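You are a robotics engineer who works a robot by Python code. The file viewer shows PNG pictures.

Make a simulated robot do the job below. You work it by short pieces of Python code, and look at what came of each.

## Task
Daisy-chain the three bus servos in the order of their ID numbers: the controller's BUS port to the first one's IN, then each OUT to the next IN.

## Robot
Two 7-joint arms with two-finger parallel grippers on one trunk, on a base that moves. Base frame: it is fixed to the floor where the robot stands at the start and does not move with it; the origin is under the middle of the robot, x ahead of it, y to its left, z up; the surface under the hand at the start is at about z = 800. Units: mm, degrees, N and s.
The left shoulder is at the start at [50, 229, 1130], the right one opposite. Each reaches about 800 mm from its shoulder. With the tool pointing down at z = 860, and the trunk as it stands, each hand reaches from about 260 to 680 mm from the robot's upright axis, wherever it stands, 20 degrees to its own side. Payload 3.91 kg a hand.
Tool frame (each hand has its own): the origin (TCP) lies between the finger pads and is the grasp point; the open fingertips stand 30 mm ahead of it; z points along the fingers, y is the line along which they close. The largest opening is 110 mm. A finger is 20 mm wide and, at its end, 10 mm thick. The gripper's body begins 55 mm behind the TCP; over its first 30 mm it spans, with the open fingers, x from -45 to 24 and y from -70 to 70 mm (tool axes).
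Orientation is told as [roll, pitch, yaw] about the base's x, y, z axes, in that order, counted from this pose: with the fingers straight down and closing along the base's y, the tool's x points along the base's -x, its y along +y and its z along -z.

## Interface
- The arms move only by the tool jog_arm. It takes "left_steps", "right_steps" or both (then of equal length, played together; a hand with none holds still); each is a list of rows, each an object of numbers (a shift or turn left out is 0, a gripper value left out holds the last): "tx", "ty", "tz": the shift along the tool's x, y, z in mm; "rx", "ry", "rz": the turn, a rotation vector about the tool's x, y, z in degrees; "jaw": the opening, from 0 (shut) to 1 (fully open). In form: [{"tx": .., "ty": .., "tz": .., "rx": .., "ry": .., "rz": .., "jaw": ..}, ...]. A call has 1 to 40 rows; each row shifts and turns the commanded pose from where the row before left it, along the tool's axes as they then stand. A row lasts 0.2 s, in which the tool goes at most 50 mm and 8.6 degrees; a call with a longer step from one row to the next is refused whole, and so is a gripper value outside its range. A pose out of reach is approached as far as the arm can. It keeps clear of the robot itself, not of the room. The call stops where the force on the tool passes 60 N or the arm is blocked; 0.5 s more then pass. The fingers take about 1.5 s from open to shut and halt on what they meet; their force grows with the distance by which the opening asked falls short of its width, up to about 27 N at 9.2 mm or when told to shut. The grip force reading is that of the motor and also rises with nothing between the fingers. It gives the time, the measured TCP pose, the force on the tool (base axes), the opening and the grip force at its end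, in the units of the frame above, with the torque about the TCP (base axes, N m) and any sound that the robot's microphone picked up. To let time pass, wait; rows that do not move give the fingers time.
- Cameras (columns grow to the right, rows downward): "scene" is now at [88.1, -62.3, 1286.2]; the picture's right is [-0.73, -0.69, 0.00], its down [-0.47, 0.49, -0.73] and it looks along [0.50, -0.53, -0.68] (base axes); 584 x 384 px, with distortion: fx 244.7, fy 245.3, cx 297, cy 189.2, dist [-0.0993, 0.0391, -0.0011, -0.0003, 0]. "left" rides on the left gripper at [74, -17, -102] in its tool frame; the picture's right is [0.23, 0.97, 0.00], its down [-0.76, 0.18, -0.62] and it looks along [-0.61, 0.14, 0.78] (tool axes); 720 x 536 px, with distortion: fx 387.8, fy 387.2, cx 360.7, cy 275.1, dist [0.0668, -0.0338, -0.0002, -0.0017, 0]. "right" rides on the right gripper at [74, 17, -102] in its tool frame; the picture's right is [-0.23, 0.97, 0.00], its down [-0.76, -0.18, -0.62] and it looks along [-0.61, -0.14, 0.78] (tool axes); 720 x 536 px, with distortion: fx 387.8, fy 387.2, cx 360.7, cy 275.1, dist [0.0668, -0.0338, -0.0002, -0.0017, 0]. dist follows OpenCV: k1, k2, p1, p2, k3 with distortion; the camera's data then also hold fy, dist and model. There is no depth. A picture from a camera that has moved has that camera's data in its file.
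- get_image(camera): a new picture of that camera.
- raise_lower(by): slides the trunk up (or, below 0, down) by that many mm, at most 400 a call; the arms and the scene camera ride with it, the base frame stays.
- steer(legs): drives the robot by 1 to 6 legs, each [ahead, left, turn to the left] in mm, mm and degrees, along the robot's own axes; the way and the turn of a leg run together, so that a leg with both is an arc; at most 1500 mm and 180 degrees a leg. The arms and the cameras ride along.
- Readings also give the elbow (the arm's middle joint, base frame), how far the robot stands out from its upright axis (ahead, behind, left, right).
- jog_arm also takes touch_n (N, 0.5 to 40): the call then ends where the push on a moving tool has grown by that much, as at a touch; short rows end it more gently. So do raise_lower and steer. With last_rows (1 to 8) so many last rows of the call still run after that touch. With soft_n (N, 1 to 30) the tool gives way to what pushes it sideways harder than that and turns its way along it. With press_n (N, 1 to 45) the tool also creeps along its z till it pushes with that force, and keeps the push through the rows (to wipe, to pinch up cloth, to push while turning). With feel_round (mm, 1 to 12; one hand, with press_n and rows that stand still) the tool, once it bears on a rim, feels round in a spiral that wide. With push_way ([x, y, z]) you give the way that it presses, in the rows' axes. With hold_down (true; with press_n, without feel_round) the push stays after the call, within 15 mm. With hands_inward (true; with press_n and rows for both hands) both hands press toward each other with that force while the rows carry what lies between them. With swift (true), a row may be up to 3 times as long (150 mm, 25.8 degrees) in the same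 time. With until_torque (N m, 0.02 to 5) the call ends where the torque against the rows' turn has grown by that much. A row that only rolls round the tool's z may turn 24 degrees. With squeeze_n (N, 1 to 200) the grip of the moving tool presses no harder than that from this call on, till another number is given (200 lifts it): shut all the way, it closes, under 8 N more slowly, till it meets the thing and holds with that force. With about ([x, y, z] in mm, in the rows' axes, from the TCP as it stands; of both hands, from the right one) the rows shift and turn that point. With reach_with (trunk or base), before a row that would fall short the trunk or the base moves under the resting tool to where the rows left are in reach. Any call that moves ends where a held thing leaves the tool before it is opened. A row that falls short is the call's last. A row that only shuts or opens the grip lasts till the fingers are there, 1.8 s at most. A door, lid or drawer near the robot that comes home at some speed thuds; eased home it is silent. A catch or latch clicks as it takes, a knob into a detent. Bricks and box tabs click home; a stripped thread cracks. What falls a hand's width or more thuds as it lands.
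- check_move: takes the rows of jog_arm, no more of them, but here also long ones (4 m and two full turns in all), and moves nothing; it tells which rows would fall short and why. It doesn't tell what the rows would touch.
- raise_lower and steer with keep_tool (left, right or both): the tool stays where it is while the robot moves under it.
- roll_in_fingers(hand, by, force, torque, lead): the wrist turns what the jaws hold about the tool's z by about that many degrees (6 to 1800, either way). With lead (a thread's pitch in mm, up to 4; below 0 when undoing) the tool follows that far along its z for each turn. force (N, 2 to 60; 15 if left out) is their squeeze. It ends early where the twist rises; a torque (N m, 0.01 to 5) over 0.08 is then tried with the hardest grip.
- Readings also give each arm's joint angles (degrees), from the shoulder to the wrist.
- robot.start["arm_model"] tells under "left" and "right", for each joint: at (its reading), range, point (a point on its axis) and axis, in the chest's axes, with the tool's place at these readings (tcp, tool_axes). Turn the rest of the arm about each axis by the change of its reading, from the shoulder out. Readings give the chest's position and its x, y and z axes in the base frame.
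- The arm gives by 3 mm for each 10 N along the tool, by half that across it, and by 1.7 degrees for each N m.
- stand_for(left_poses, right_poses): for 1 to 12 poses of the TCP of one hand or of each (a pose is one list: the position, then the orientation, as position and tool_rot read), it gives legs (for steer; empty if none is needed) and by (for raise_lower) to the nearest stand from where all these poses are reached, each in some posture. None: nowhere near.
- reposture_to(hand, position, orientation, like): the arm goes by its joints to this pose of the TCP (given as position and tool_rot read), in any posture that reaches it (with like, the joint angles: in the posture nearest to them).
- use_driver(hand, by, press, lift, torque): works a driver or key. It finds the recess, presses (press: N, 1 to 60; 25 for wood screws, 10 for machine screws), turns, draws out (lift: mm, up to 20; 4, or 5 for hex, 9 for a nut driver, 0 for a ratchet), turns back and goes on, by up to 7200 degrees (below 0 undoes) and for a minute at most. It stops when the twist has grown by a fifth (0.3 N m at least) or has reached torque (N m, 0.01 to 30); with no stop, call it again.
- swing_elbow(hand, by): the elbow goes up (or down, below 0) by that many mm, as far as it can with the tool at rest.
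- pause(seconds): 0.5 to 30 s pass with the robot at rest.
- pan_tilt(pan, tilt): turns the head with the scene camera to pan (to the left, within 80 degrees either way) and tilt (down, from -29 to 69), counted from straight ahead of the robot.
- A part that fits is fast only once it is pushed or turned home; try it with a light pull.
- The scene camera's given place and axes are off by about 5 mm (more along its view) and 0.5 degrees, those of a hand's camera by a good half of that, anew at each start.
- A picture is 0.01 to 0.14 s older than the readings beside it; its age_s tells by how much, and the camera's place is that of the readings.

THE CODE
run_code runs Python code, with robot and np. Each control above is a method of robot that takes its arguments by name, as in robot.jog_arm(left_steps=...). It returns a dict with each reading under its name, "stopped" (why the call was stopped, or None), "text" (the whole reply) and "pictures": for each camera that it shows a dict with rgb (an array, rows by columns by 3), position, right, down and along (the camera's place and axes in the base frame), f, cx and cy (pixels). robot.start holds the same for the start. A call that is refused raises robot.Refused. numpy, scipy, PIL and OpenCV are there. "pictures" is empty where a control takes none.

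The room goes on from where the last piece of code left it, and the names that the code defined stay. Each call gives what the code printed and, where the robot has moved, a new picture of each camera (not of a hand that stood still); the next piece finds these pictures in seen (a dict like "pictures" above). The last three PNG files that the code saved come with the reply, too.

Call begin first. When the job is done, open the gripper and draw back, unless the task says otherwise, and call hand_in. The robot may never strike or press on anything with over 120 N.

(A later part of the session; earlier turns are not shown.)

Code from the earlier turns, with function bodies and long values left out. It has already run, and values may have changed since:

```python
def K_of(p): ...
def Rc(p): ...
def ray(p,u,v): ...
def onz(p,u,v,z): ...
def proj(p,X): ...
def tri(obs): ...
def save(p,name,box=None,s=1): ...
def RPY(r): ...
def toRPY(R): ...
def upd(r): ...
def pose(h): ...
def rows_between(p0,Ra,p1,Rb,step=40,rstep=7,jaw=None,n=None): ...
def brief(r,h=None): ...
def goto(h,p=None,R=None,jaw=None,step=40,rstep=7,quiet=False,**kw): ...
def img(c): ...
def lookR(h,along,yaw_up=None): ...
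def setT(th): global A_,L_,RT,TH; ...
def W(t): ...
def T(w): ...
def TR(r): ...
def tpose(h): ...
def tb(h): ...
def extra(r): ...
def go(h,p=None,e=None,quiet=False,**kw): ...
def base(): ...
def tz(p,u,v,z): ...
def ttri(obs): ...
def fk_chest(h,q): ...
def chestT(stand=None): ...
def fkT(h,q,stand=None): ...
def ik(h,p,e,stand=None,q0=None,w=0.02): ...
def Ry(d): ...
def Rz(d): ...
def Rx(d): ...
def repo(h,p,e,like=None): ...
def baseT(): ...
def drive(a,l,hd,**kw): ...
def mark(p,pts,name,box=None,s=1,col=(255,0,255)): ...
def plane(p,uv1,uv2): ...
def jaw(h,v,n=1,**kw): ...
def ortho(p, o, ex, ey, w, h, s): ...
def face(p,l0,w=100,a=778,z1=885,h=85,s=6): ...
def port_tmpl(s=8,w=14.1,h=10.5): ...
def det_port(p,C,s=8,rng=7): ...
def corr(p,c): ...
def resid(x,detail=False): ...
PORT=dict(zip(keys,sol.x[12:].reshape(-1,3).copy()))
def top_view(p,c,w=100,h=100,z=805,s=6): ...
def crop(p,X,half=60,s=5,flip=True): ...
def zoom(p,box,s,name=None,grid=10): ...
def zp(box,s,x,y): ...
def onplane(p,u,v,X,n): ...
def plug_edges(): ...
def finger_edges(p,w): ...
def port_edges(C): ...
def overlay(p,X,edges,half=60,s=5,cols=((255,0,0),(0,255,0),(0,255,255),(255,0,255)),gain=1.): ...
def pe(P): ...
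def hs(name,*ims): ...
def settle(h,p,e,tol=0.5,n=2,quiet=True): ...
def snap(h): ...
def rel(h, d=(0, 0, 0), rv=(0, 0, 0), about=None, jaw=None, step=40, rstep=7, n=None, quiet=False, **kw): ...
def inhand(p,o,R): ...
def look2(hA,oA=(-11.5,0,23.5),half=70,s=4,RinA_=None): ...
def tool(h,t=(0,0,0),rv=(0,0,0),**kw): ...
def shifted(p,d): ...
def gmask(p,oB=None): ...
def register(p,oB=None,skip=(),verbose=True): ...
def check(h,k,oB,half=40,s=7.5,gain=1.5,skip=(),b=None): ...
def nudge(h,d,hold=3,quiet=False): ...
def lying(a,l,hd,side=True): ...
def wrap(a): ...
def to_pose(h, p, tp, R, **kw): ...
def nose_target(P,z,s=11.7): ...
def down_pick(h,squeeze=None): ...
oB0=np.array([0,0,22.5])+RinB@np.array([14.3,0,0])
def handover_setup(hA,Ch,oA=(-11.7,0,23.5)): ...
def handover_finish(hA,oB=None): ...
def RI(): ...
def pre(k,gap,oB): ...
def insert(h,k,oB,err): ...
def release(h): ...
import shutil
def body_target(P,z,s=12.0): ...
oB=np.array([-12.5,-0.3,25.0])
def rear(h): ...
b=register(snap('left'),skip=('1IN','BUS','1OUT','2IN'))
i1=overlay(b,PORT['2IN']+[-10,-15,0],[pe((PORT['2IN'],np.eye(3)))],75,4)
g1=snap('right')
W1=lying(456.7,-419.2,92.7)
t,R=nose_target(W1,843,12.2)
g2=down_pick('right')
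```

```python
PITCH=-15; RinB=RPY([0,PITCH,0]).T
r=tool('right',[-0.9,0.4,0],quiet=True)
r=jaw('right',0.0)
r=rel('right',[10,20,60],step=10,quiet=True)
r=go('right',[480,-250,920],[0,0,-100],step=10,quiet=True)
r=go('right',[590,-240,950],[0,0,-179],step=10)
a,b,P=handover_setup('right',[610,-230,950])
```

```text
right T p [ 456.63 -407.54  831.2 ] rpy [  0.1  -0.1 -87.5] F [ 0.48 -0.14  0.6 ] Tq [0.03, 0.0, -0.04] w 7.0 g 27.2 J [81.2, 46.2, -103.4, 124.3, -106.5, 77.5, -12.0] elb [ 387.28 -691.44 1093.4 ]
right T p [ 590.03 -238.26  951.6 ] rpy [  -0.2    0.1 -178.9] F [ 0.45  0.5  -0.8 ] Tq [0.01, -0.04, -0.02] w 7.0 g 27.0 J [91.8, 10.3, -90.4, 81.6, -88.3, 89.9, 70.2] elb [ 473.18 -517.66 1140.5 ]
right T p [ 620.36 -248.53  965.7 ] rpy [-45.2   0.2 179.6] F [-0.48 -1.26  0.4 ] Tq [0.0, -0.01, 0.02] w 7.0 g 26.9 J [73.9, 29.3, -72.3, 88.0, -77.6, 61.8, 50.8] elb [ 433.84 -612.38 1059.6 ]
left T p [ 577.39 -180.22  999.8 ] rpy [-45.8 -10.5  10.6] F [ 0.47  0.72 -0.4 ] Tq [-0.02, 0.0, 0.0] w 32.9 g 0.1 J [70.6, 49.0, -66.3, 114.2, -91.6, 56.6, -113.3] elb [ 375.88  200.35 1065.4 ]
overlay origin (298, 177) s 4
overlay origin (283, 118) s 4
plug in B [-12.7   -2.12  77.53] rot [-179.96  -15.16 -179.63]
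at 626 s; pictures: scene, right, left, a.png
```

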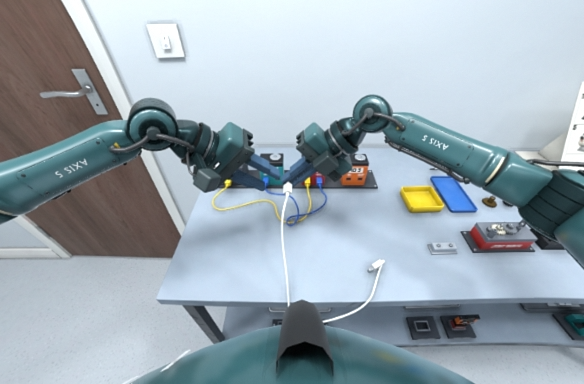

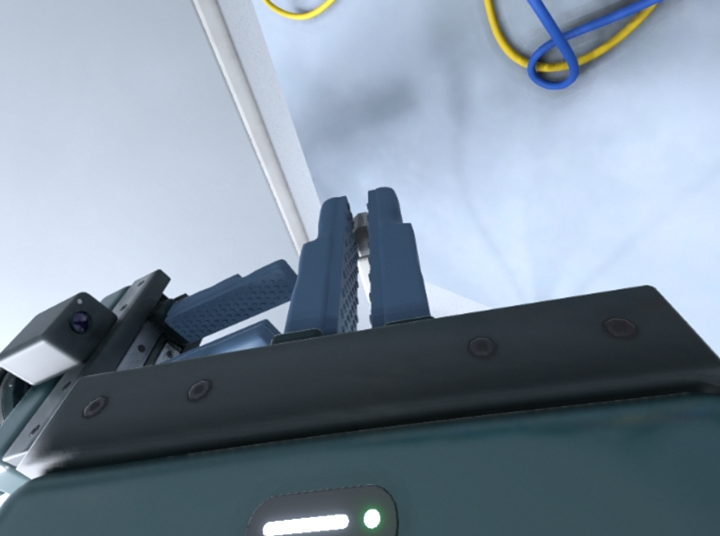

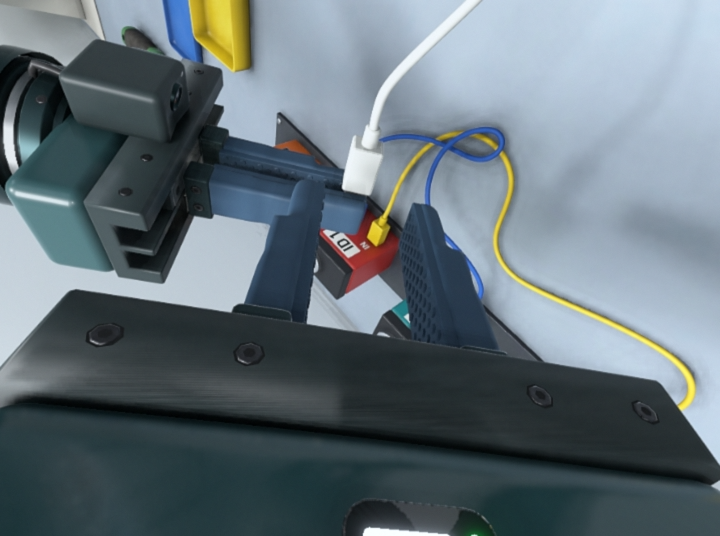

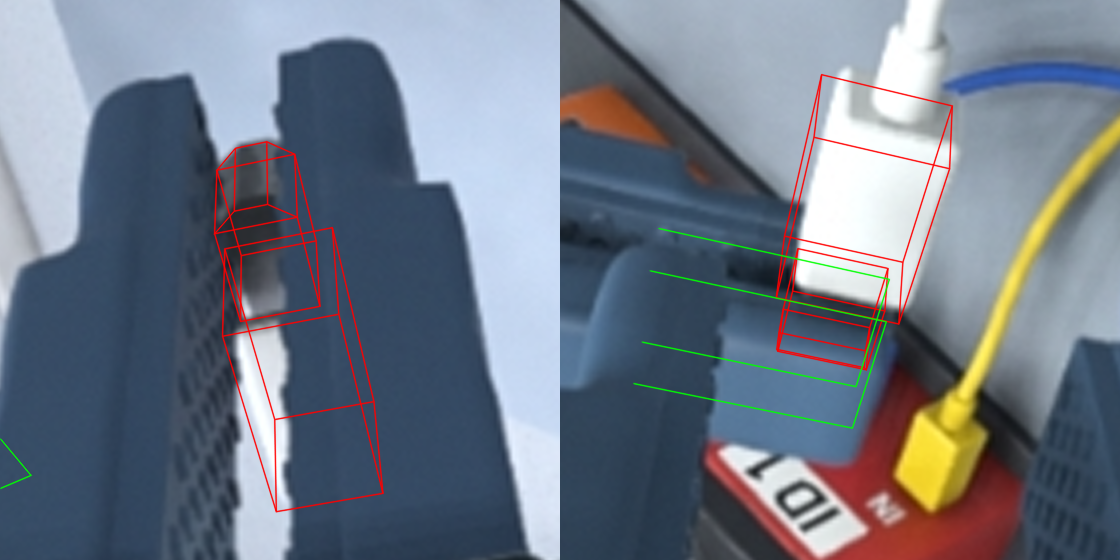

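```python
r=tool('left',[1.6,-0.6,51.5],jaw=0.27,step=8,touch_n=4)
b=snap('left')
P=inhand(b,oB0,RinB); hs('b.png',overlay(b,P[0],[pe(P),finger_edges(b,b['w'])],70,5))
```

```text
left T p [ 589.27 -217.12  964.  ] rpy [-45.8 -10.5  10.6] F [ 0.42  1.13 -0.1 ] Tq [-0.0, 0.01, -0.03] w 29.6 g 0.0 J [68.1, 42.3, -69.7, 110.3, -98.7, 53.5, -110.9] elb [ 393.4  174.1 1044.9]
overlay origin (287, 178) s 5
at 628 s; pictures: scene, left, b.png
```

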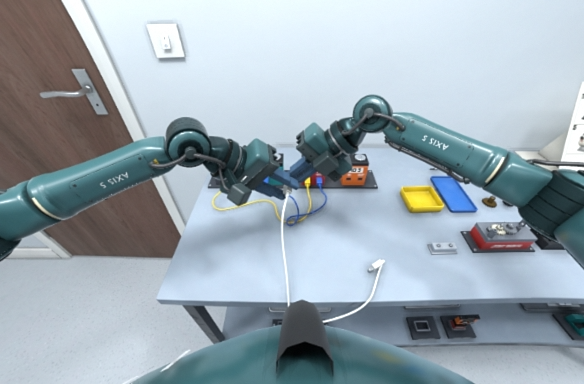

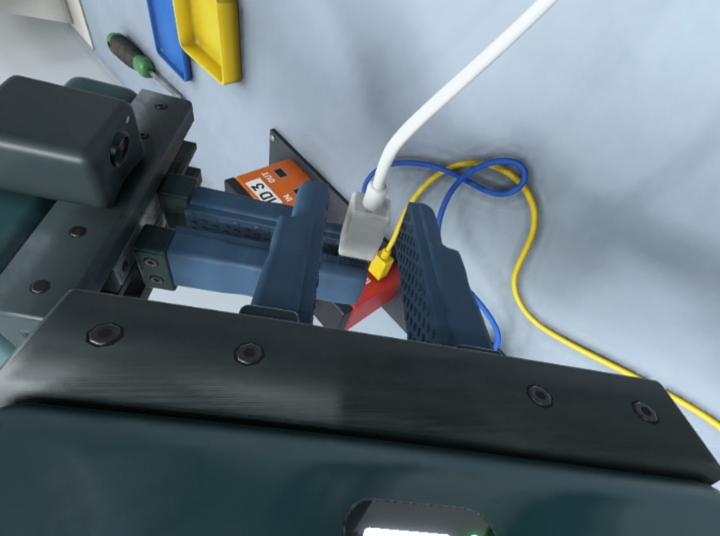

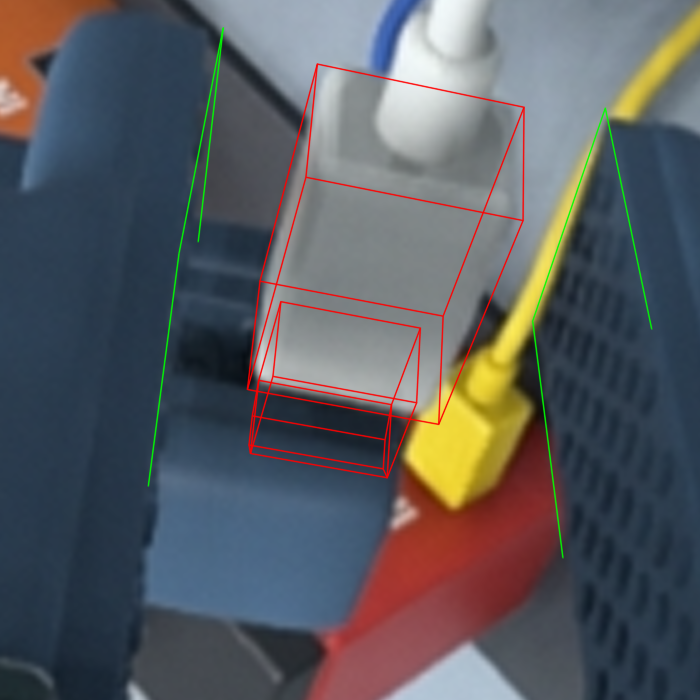

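```python
oB=np.array([-13.5,-0.3,26.0])
a,b=handover_finish('right',oB)
shutil.copy('a.png','b.png')
r=go('right',[560,-480,1020],[0,0,-120],jaw=0.2,quiet=True)
r=go('left',pre('2OUT',25,oB)+[0,0,70],RI(),step=10)
r=go('left',pre('2OUT',10,oB),RI(),step=5,touch_n=4)
b,P=check('left','2OUT',oB,skip=('1IN','BUS','1OUT','2IN'),gain=1.2)
```

```text
left T p [ 589.33 -216.99  963.7 ] rpy [-45.8 -10.5  10.6] F [0.45 0.5  0.6 ] Tq [0.02, -0.03, -0.01] w 14.1 g 26.9 J [68.1, 42.3, -69.7, 110.2, -98.7, 53.5, -111.0] elb [ 393.4  174.1 1044.9]
right T p [ 620.26 -248.25  965.9 ] rpy [-45.2   0.1 179.7] F [-0.26  0.11  0.1 ] Tq [0.01, -0.01, 0.02] w 40.2 g 0.0 J [74.5, 29.3, -73.0, 87.9, -77.1, 61.6, 50.7] elb [ 437.15 -618.17 1061.  ]
overlay origin (307, 139) s 5
overlay origin (296, 188) s 5
left T p [ 715.83 -193.15  925.5 ] rpy [ -0.4 -15.   -0.1] F [ 0.24 -0.34  0.2 ] Tq [-0.02, -0.01, -0.03] w 14.1 g 27.0 J [84.9, 14.6, -86.0, 67.4, -107.3, 81.2, -126.6] elb [ 469.56   34.23 1108.1 ]
left T p [ 731.37 -194.55  853.2 ] rpy [ -0.1 -14.9  -0.2] F [ 0.17 -0.15  0.  ] Tq [-0.01, 0.01, 0.0] w 14.1 g 26.9 J [78.9, 10.7, -89.0, 58.2, -110.3, 73.5, -129.8] elb [ 466.51   16.02 1073.2 ]
reg shift [0.58 0.39 0.18] {'2OUT': (np.float64(0.99), 1059)}
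tip-port [-8.86  0.39 -1.14] rpy [ -0.05 -14.83  -0.26]
overlay origin (307, 233) s 7.5
at 641 s; pictures: scene, right, left, b.png, a.png
```

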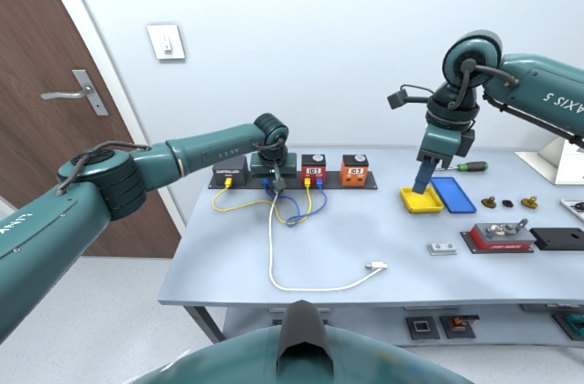

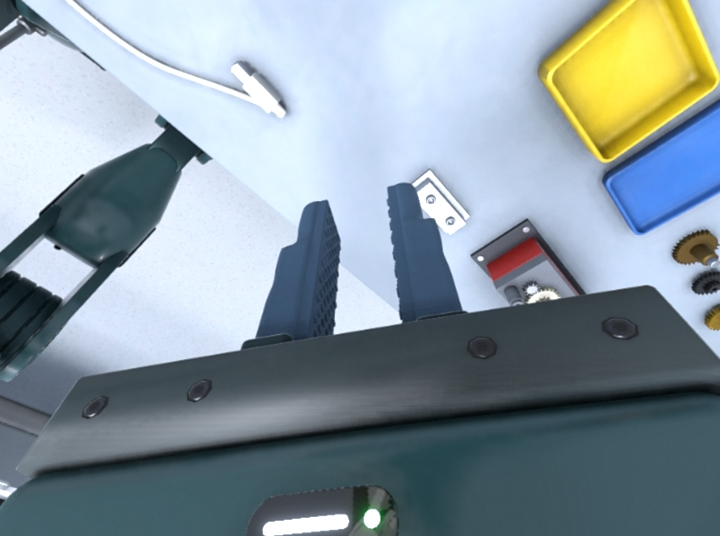

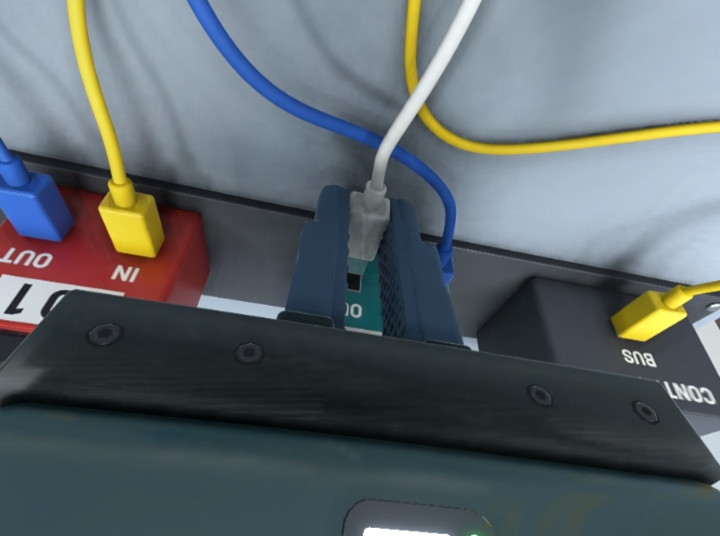

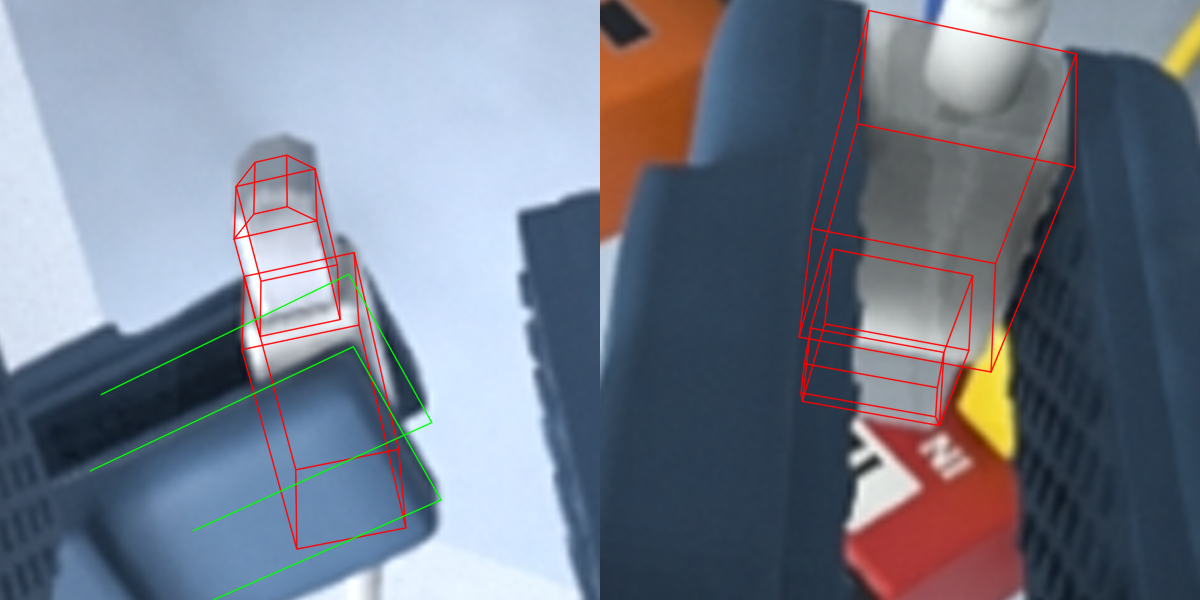

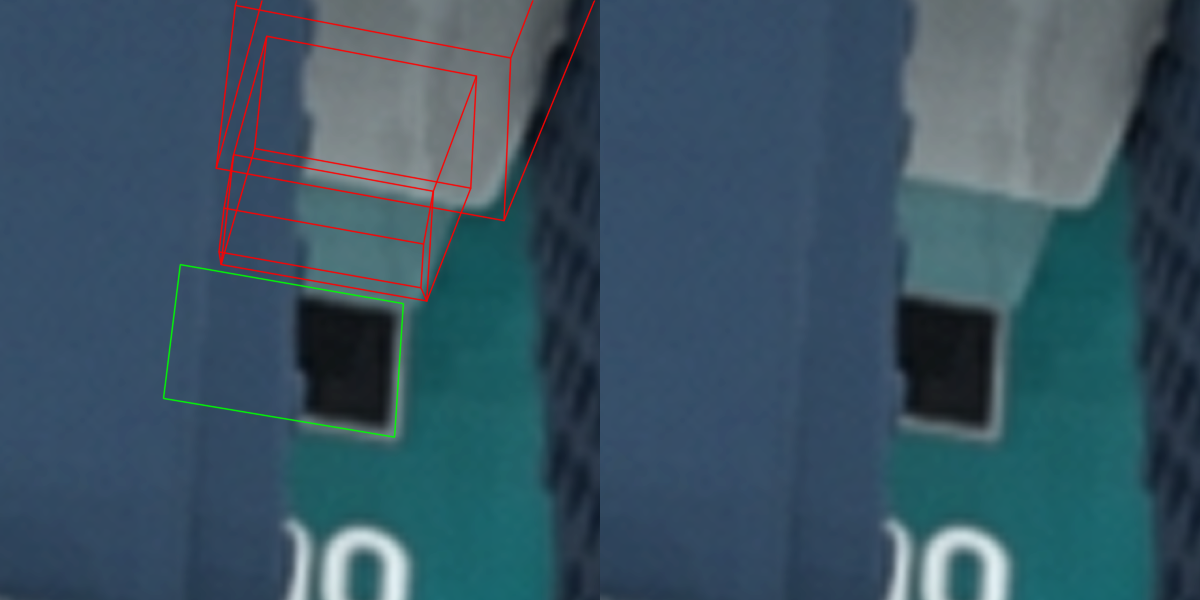

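```python
sn,F=insert('left','2OUT',oB,np.array([-8.8,0.15,-0.9]))
```

```text
cmd 0 tip [-1.44  1.02  0.45] F [ 1.3  -0.03 -0.2 ] []
cmd 1 tip [0.4  0.98 0.15] F [-0.41 -0.05  1.  ] []
cmd 2 tip [0.34 0.85 0.15] F [-2.23  0.21  0.5 ] []
cmd 3 tip [0.29 0.81 0.7 ] F [-1.41  0.31  1.  ] []
cmd 4 tip [ 1.94 -1.73 -0.71] F [-3.26  0.67  0.4 ] []
cmd 5 tip [ 3.08 -1.62 -0.31] F [-2.38  0.9   0.9 ] []
cmd 6 tip [ 3.12 -1.62 -0.25] F [-2.58  0.29  1.7 ] []
cmd 7 tip [4.83 0.33 0.55] F [-3.29 -0.09  1.1 ] []
cmd 8 tip [5.4  0.23 0.65] F [-4.62  0.58  1.7 ] []
cmd 9 tip [ 5.47 -0.39 -0.15] F [-4.9  -0.07  2.  ] []
cmd 10 tip [ 5.84 -0.43 -0.07] F [-6.53  0.27  0.1 ] []
cmd 11 tip [ 6.48 -0.9  -0.68] F [-8.84  1.52  1.7 ] []
cmd 12 tip [ 6.76 -0.85 -0.58] F [-8.98  1.04 -0.3 ] []
cmd 13 tip [ 9.25 -0.84  0.07] F [-8.06 -0.22 -0.2 ] []
cmd 14 tip [9.61 1.11 1.02] F [-7.83 -0.55  0.  ] []
cmd 15 tip [10.16 -0.61 -1.18] F [-7.82 -0.02  0.1 ] ['heard: snap']
cmd 16 tip [10.88 -1.03  0.12] F [-10.3    0.85   0.6 ] []
cmd 17 tip [10.85 -0.87  0.16] F [-12.8    1.49   0.9 ] []
cmd 18 tip [10.9  -0.89  0.11] F [-15.75   1.64   0.3 ] []
cmd 19 tip [10.99 -0.91  0.11] F [-18.02   0.87   1.5 ] []
at 656 s; pictures: scene, left
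```

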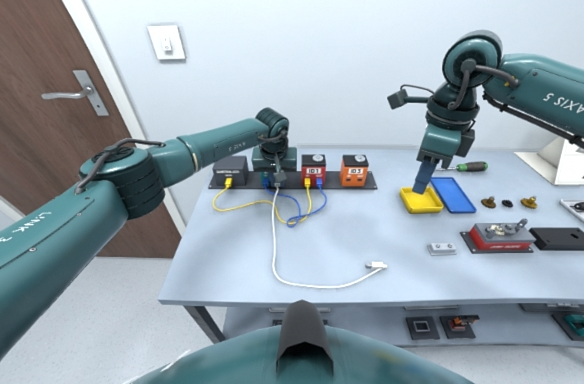

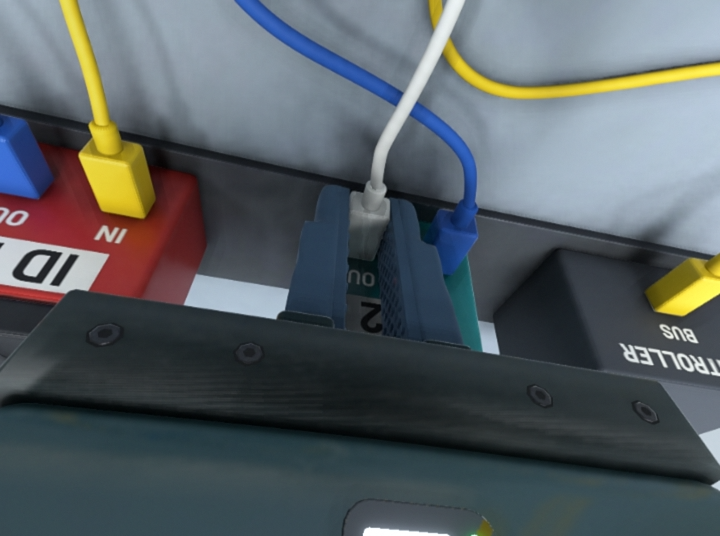

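```python
release('left')
r=go('left',[700,-185,905],[0,-10,0],jaw=0.7,quiet=True)
b=snap('left')
i1=overlay(b,PORT['2IN']+[-10,-15,0],[pe((PORT['2IN'],np.eye(3))),pe((PORT['2OUT'],np.eye(3)))],75,4)
r=go('left',[500,-100,1000],[0,0,0],jaw=0.3,quiet=True)
r=go('right',[520,-420,980],[0,0,-40],jaw=0.9,quiet=True)
r=go('right',[510,-415,900],[0,5,0],jaw=0.9)
g1=snap('right')
hs('a.png',i1,top_view(g1,[510,-415],100,100,815,6))
```

```text
pull [ 3.26 -4.   -0.3 ] moved [-0.57  0.1  -0.5 ]
left T p [ 753.44 -192.57  852.8 ] rpy [ -0.1 -15.2  -0.3] F [-0.63 -0.03  0.  ] Tq [-0.05, -0.02, -0.04] w 23.9 g 0.0 J [79.1, 6.9, -88.4, 49.2, -109.0, 72.0, -135.4] elb [ 468.97   -8.12 1075.8 ]
left T p [ 736.62 -193.71  901.9 ] rpy [ -0.2 -15.2  -0.3] F [-0.61  0.19  0.2 ] Tq [0.0, 0.0, -0.02] w 23.9 g 0.0 J [83.4, 11.0, -87.3, 58.6, -107.6, 77.4, -131.2] elb [ 472.49   16.07 1098.8 ]
overlay origin (286, 169) s 4
right T p [ 509.95 -416.01  901.2 ] rpy [ 0.   5.  -0.1] F [0.95 0.58 0.5 ] Tq [-0.02, -0.02, -0.03] w 98.9 g 0.0 J [77.0, 44.8, -81.9, 113.0, -94.3, 94.4, -112.3] elb [ 393.72 -686.17 1080.2 ]
at 676 s; pictures: scene, right, left, a.png
```

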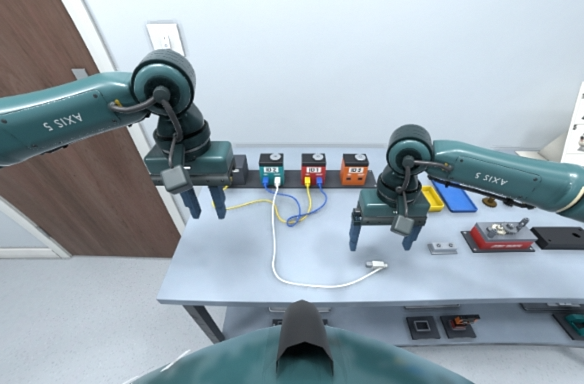

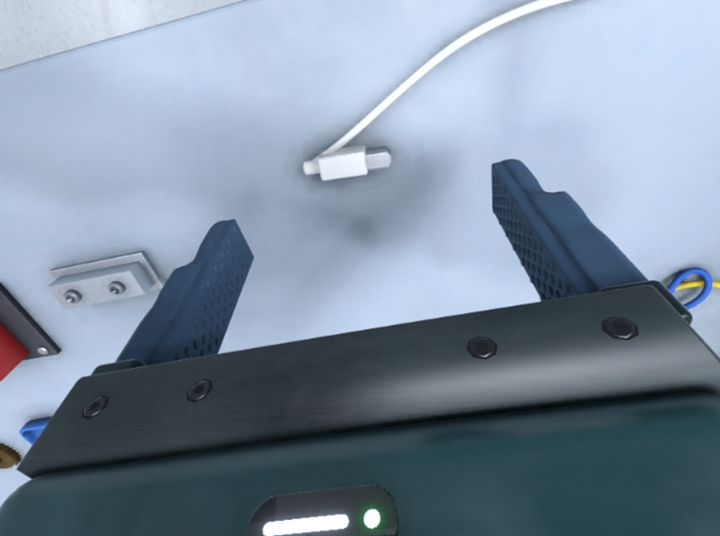

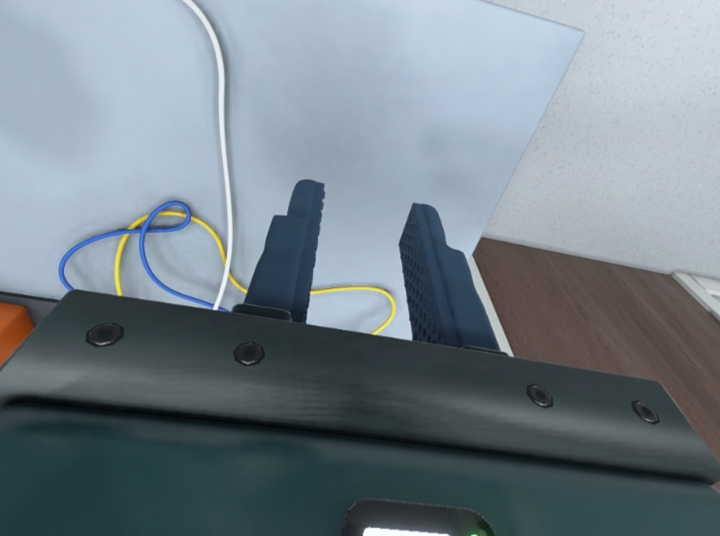

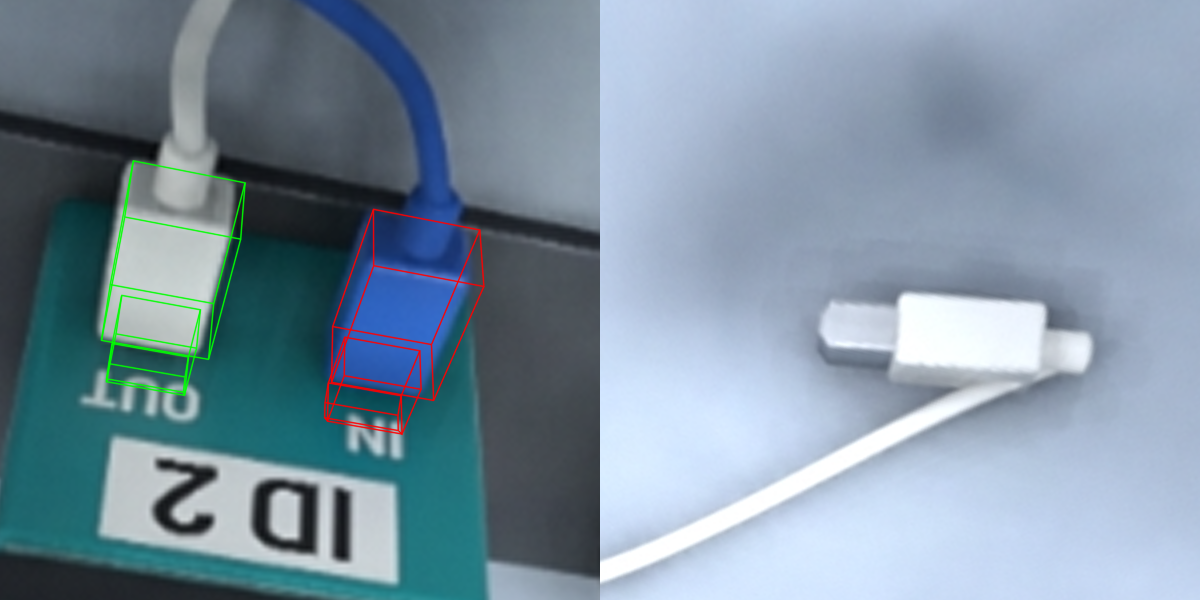

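```python
W2=lying(505.8,-414.7,86.5)
r=go('right',[480,-640,1030],[0,0,0],jaw=0.3,quiet=True)
drive(116,-330,0)
t,R=nose_target(W2,880,12.0)
q,e=ik('left',t,R,None,[85,10,-90,90,-95,88,160]); print(q,e)
r=go('left',[520,-300,980],[0,0,130],jaw=0.45,quiet=True)
r=go('left',[510,-390,950],[0,0,250])
r=go('left',t,R,step=15)
g1=snap('left')
hs('a.png',overlay(g1,W2[0],[pe(W2)],60,5),top_view(g1,[500,-405],100,100,803,6))
```

```text
base T [ 118.03 -331.43] hd 0.0 chest z 1134.6 stands [433.0, 295.0, 493.0, 596.0]
[  64.13    1.47  -73.79   91.04 -116.47  104.36  169.  ] 0.0272910317243018
left T p [ 510.   -389.73  949.9 ] rpy [   0.     0.  -110.2] F [-0.73 -0.6   0.9 ] Tq [-0.01, -0.0, 0.01] w 50.1 g 0.1 J [89.3, 6.1, -88.4, 93.8, -90.6, 91.6, 157.5] elb [ 477.89  -90.96 1133.2 ]
left T p [ 505.67 -400.19  879.1 ] rpy [ -0.1  -0.2 -93.3] F [ 0.2  -0.24  0.8 ] Tq [0.01, -0.04, -0.02] w 50.1 g 0.1 J [72.3, 3.5, -82.5, 91.3, -107.5, 96.2, 172.3] elb [ 463.97 -105.44 1047.2 ]
overlay origin (299, 135) s 5
at 689 s; pictures: scene, right, left, a.png
```

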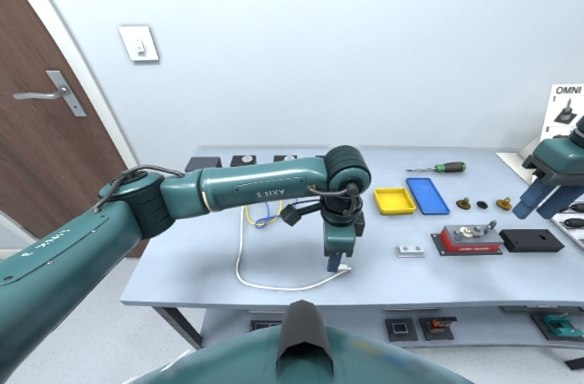

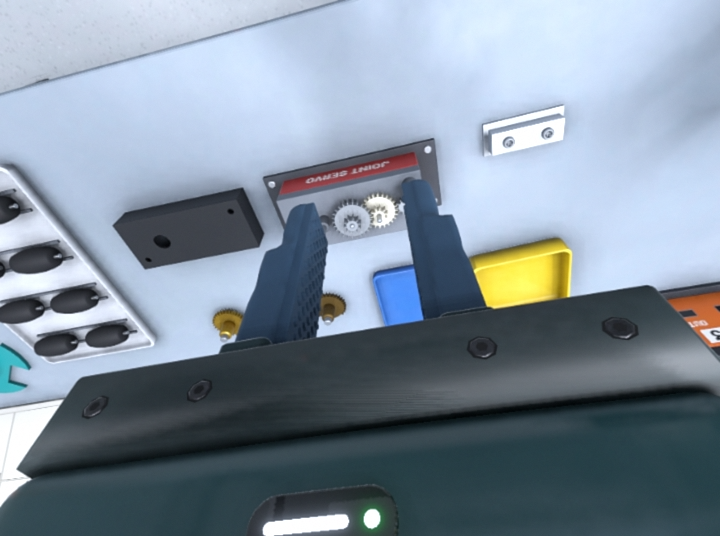

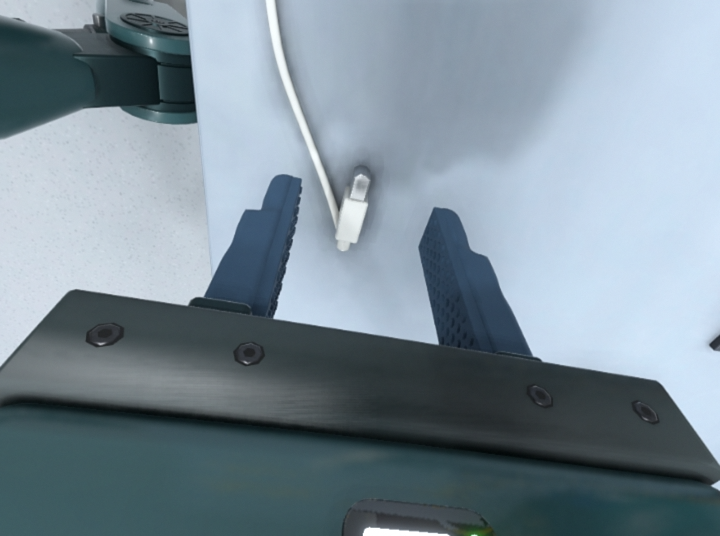

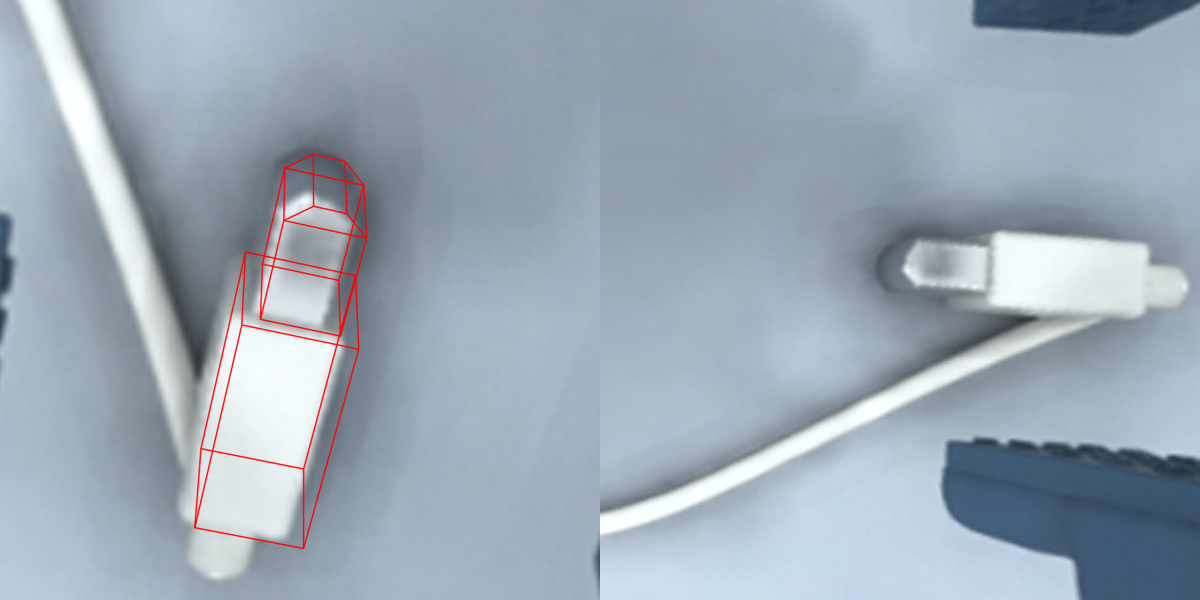

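```python
r=rel('left',[0,60,20],[0,0,-12],quiet=True)
drive(116,-400,0)
W2=(W2[0]+g1['tR']@np.array([0.3,-1.1,0]),W2[1])
t,R=nose_target(W2,862,11.9)
r=go('left',t,R,jaw=0.15,step=15)
g1=snap('left')
hs('a.png',overlay(g1,W2[0],[pe(W2)],60,5))
print(g1['tR'].T@(W2[0]-g1['tp']))
```

```text
base T [ 116.19 -399.99] hd -0.1 chest z 1135.3 stands [449.0, 295.0, 340.0, 596.0]
left T p [ 505.27 -401.1   863.4 ] rpy [ -0.1  -0.3 -93.4] F [-0.14 -0.48  0.  ] Tq [-0.01, 0.02, 0.0] w 17.0 g 0.0 J [69.9, 15.8, -83.0, 101.3, -108.6, 94.7, 170.2] elb [ 451.4  -106.22 1033.5 ]
overlay origin (298, 150) s 5
[-12.4    0.38  54.96]
at 692 s; pictures: scene, right, left, a.png
```

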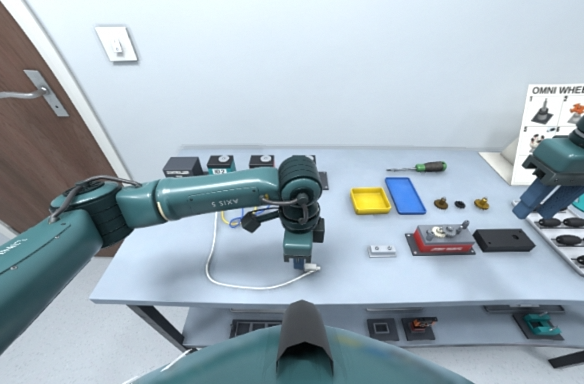

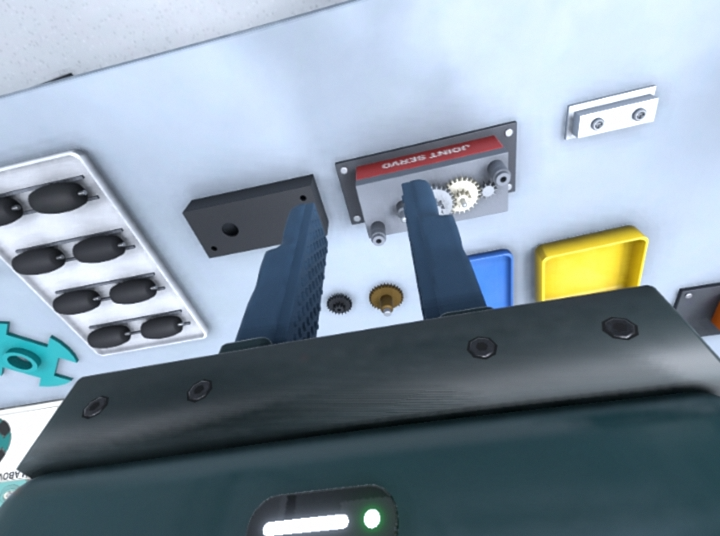

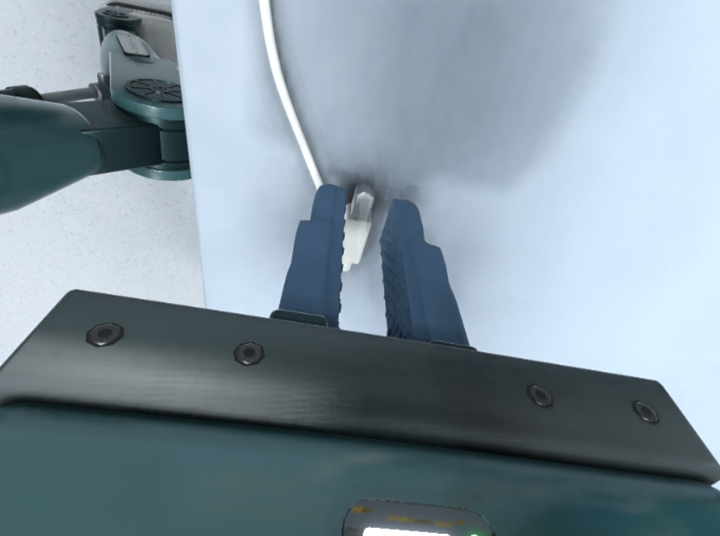

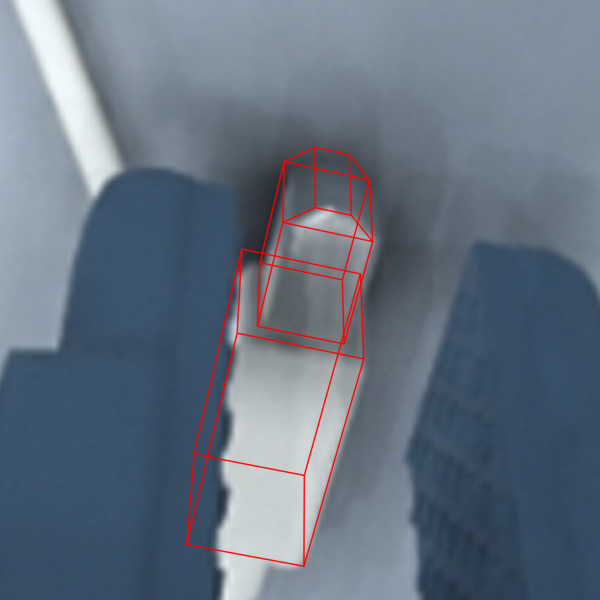

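```python
r=tool('left',[-0.7,1.6,15],step=5,touch_n=4)
g2=down_pick('left')
hs('a.png',overlay(g2,W2[0],[pe(W2),finger_edges(g2,17)],70,5))
print(g2['tR'].T@(W2[0]-g2['tp']))
```

```text
left T p [ 506.2  -402.13  846.8 ] rpy [ -0.1  -0.3 -93.5] F [ 1.12 -0.96 -0.1 ] Tq [0.03, -0.06, -0.02] w 17.0 g 0.0 J [68.7, 15.6, -84.1, 99.9, -110.1, 93.1, 169.2] elb [ 451.66 -103.55 1026.3 ]
left T p [ 508.18 -401.69  833.  ] rpy [ -0.1  -0.3 -93.5] F [ 0.09  0.04 -0.3 ] Tq [0.01, 0.01, 0.01] w 17.0 g 0.2 J [67.5, 15.5, -85.0, 98.9, -111.4, 91.8, 168.6] elb [ 447.11 -107.87 1022.9 ]
STOP: stopped in row 12 (left hand): the force on the tool changed by as much as was asked; the commanded pose now l
overlay origin (285, 172) s 5
[-11.91  -0.89  27.63]
at 697 s; pictures: scene, left, a.png
```

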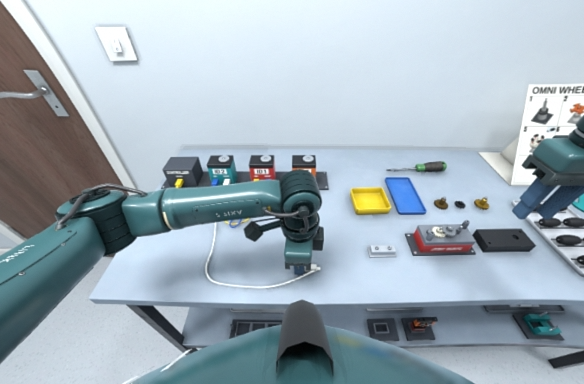

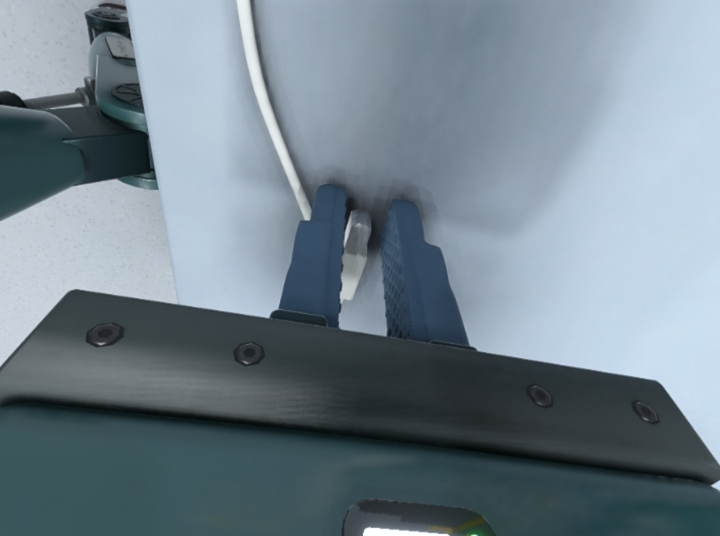

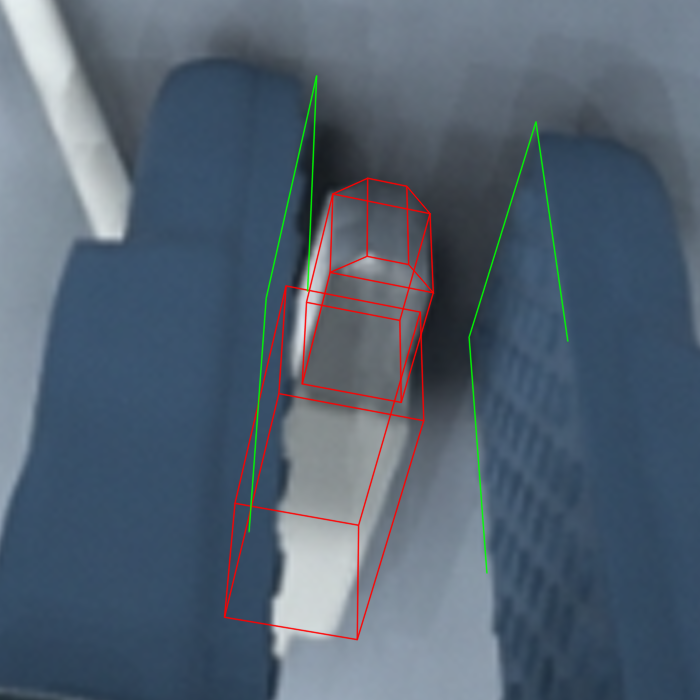

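```python
r=tool('left',[0,-0.9,0],quiet=True)
r=jaw('left',0.0)
r=rel('left',[10,-5,70],[0,0,-10],step=8)
g3=snap('left')
r=go('left',[590,-390,950],[0,0,180],step=8,rstep=5)
g4=snap('left')
hs('a.png',zoom(g3,(290,160,440,330),4),zoom(g4,(290,160,440,330),4))
```

```text
left T p [ 505.77 -402.4   835.3 ] rpy [  0.   -0.3 -93.5] F [ 0.38 -0.71  0.2 ] Tq [-0.02, -0.02, 0.0] w 6.7 g 26.9 J [67.6, 15.6, -84.9, 99.3, -111.3, 92.0, 169.0] elb [ 448.41 -109.3  1021.9 ]
left T p [ 516.69 -407.09  905.3 ] rpy [   0.1   -0.3 -103.7] F [ 0.67 -0.06 -0.9 ] Tq [-0.01, -0.03, 0.0] w 6.7 g 27.0 J [74.7, 14.3, -80.2, 99.8, -103.7, 98.0, 159.6] elb [ 459.39 -113.86 1056.  ]
left T p [ 590.45 -389.34  950.4 ] rpy [ -0.3  -0.1 180. ] F [0.09 0.89 0.2 ] Tq [0.02, 0.03, -0.01] w 6.7 g 27.3 J [83.7, 13.6, -80.5, 84.8, -96.9, 97.7, 70.3] elb [ 469.96 -113.74 1103.4 ]
at 704 s; pictures: scene, left, a.png
```

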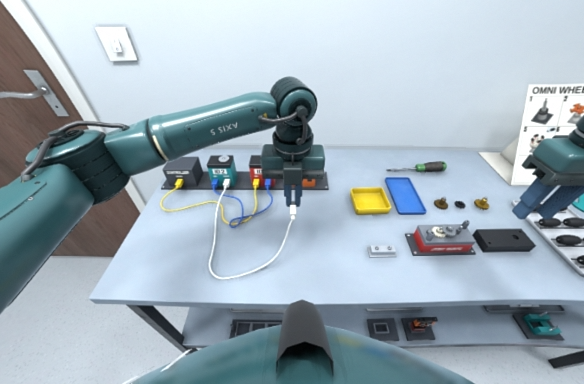

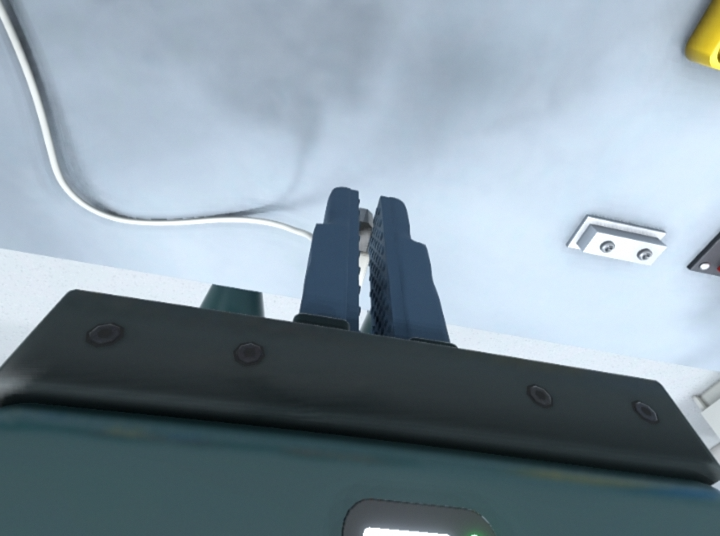

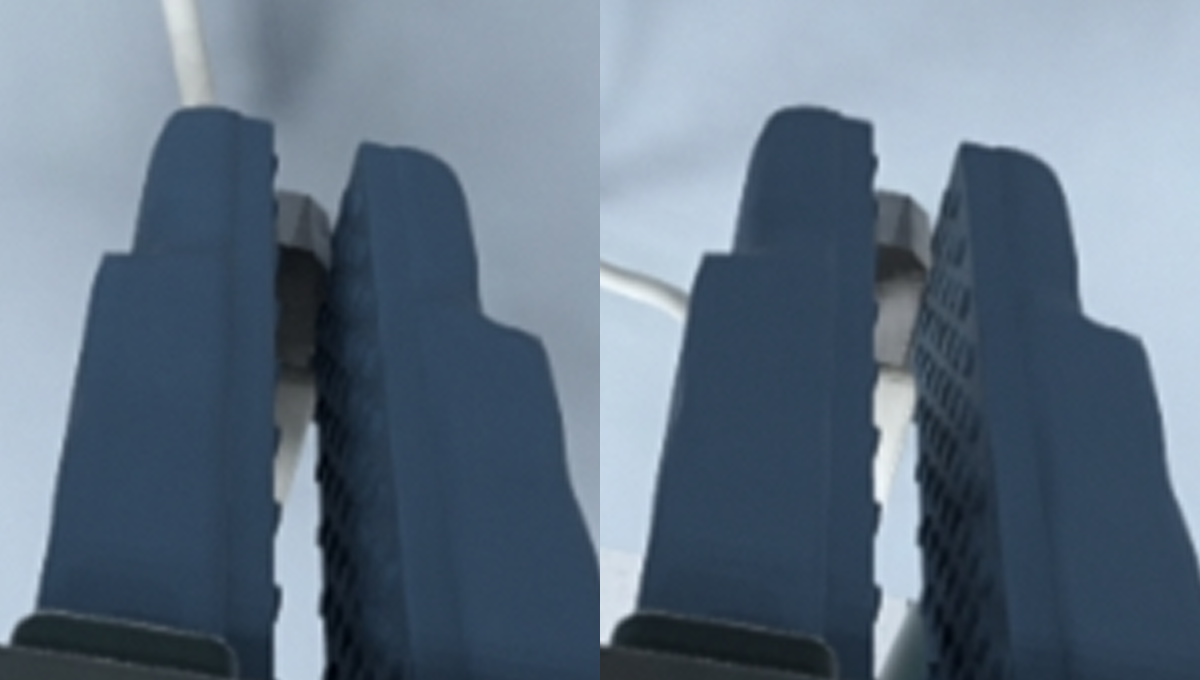

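```python
r=go('left',[595,-425,955],[0,0,180],step=10,quiet=True)
drive(116,-340,0)
r=go('right',[540,-580,1030],[0,0,0],quiet=True)
a,b,P=handover_setup('left',[610,-365,955],oA=(-12,0,27))
```

```text
base T [ 113.53 -339.49] hd 0.1 chest z 1135.4 stands [579.0, 295.0, 312.0, 594.0]
left T p [ 620.35 -344.04  973.1 ] rpy [  44.9    0.  -179.6] F [-0.53  0.55 -0.4 ] Tq [-0.01, -0.0, 0.0] w 6.7 g 27.0 J [65.4, 25.7, -59.8, 88.2, -87.0, 70.2, 52.9] elb [ 433.08    9.33 1027.1 ]
right T p [ 577.45 -413.98 1006.1 ] rpy [ 46.1 -10.6 -10.8] F [0.9  0.45 0.2 ] Tq [0.03, 0.0, 0.01] w 33.0 g 0.0 J [70.2, 49.5, -64.8, 114.7, -90.8, 57.5, -113.6] elb [ 372.38 -795.05 1064.7 ]
overlay origin (287, 174) s 4
overlay origin (296, 115) s 4
plug in B [-10.16   0.43  77.08] rot [  0.04 -15.39 179.92]
at 711 s; pictures: scene, right, left, a.png
```

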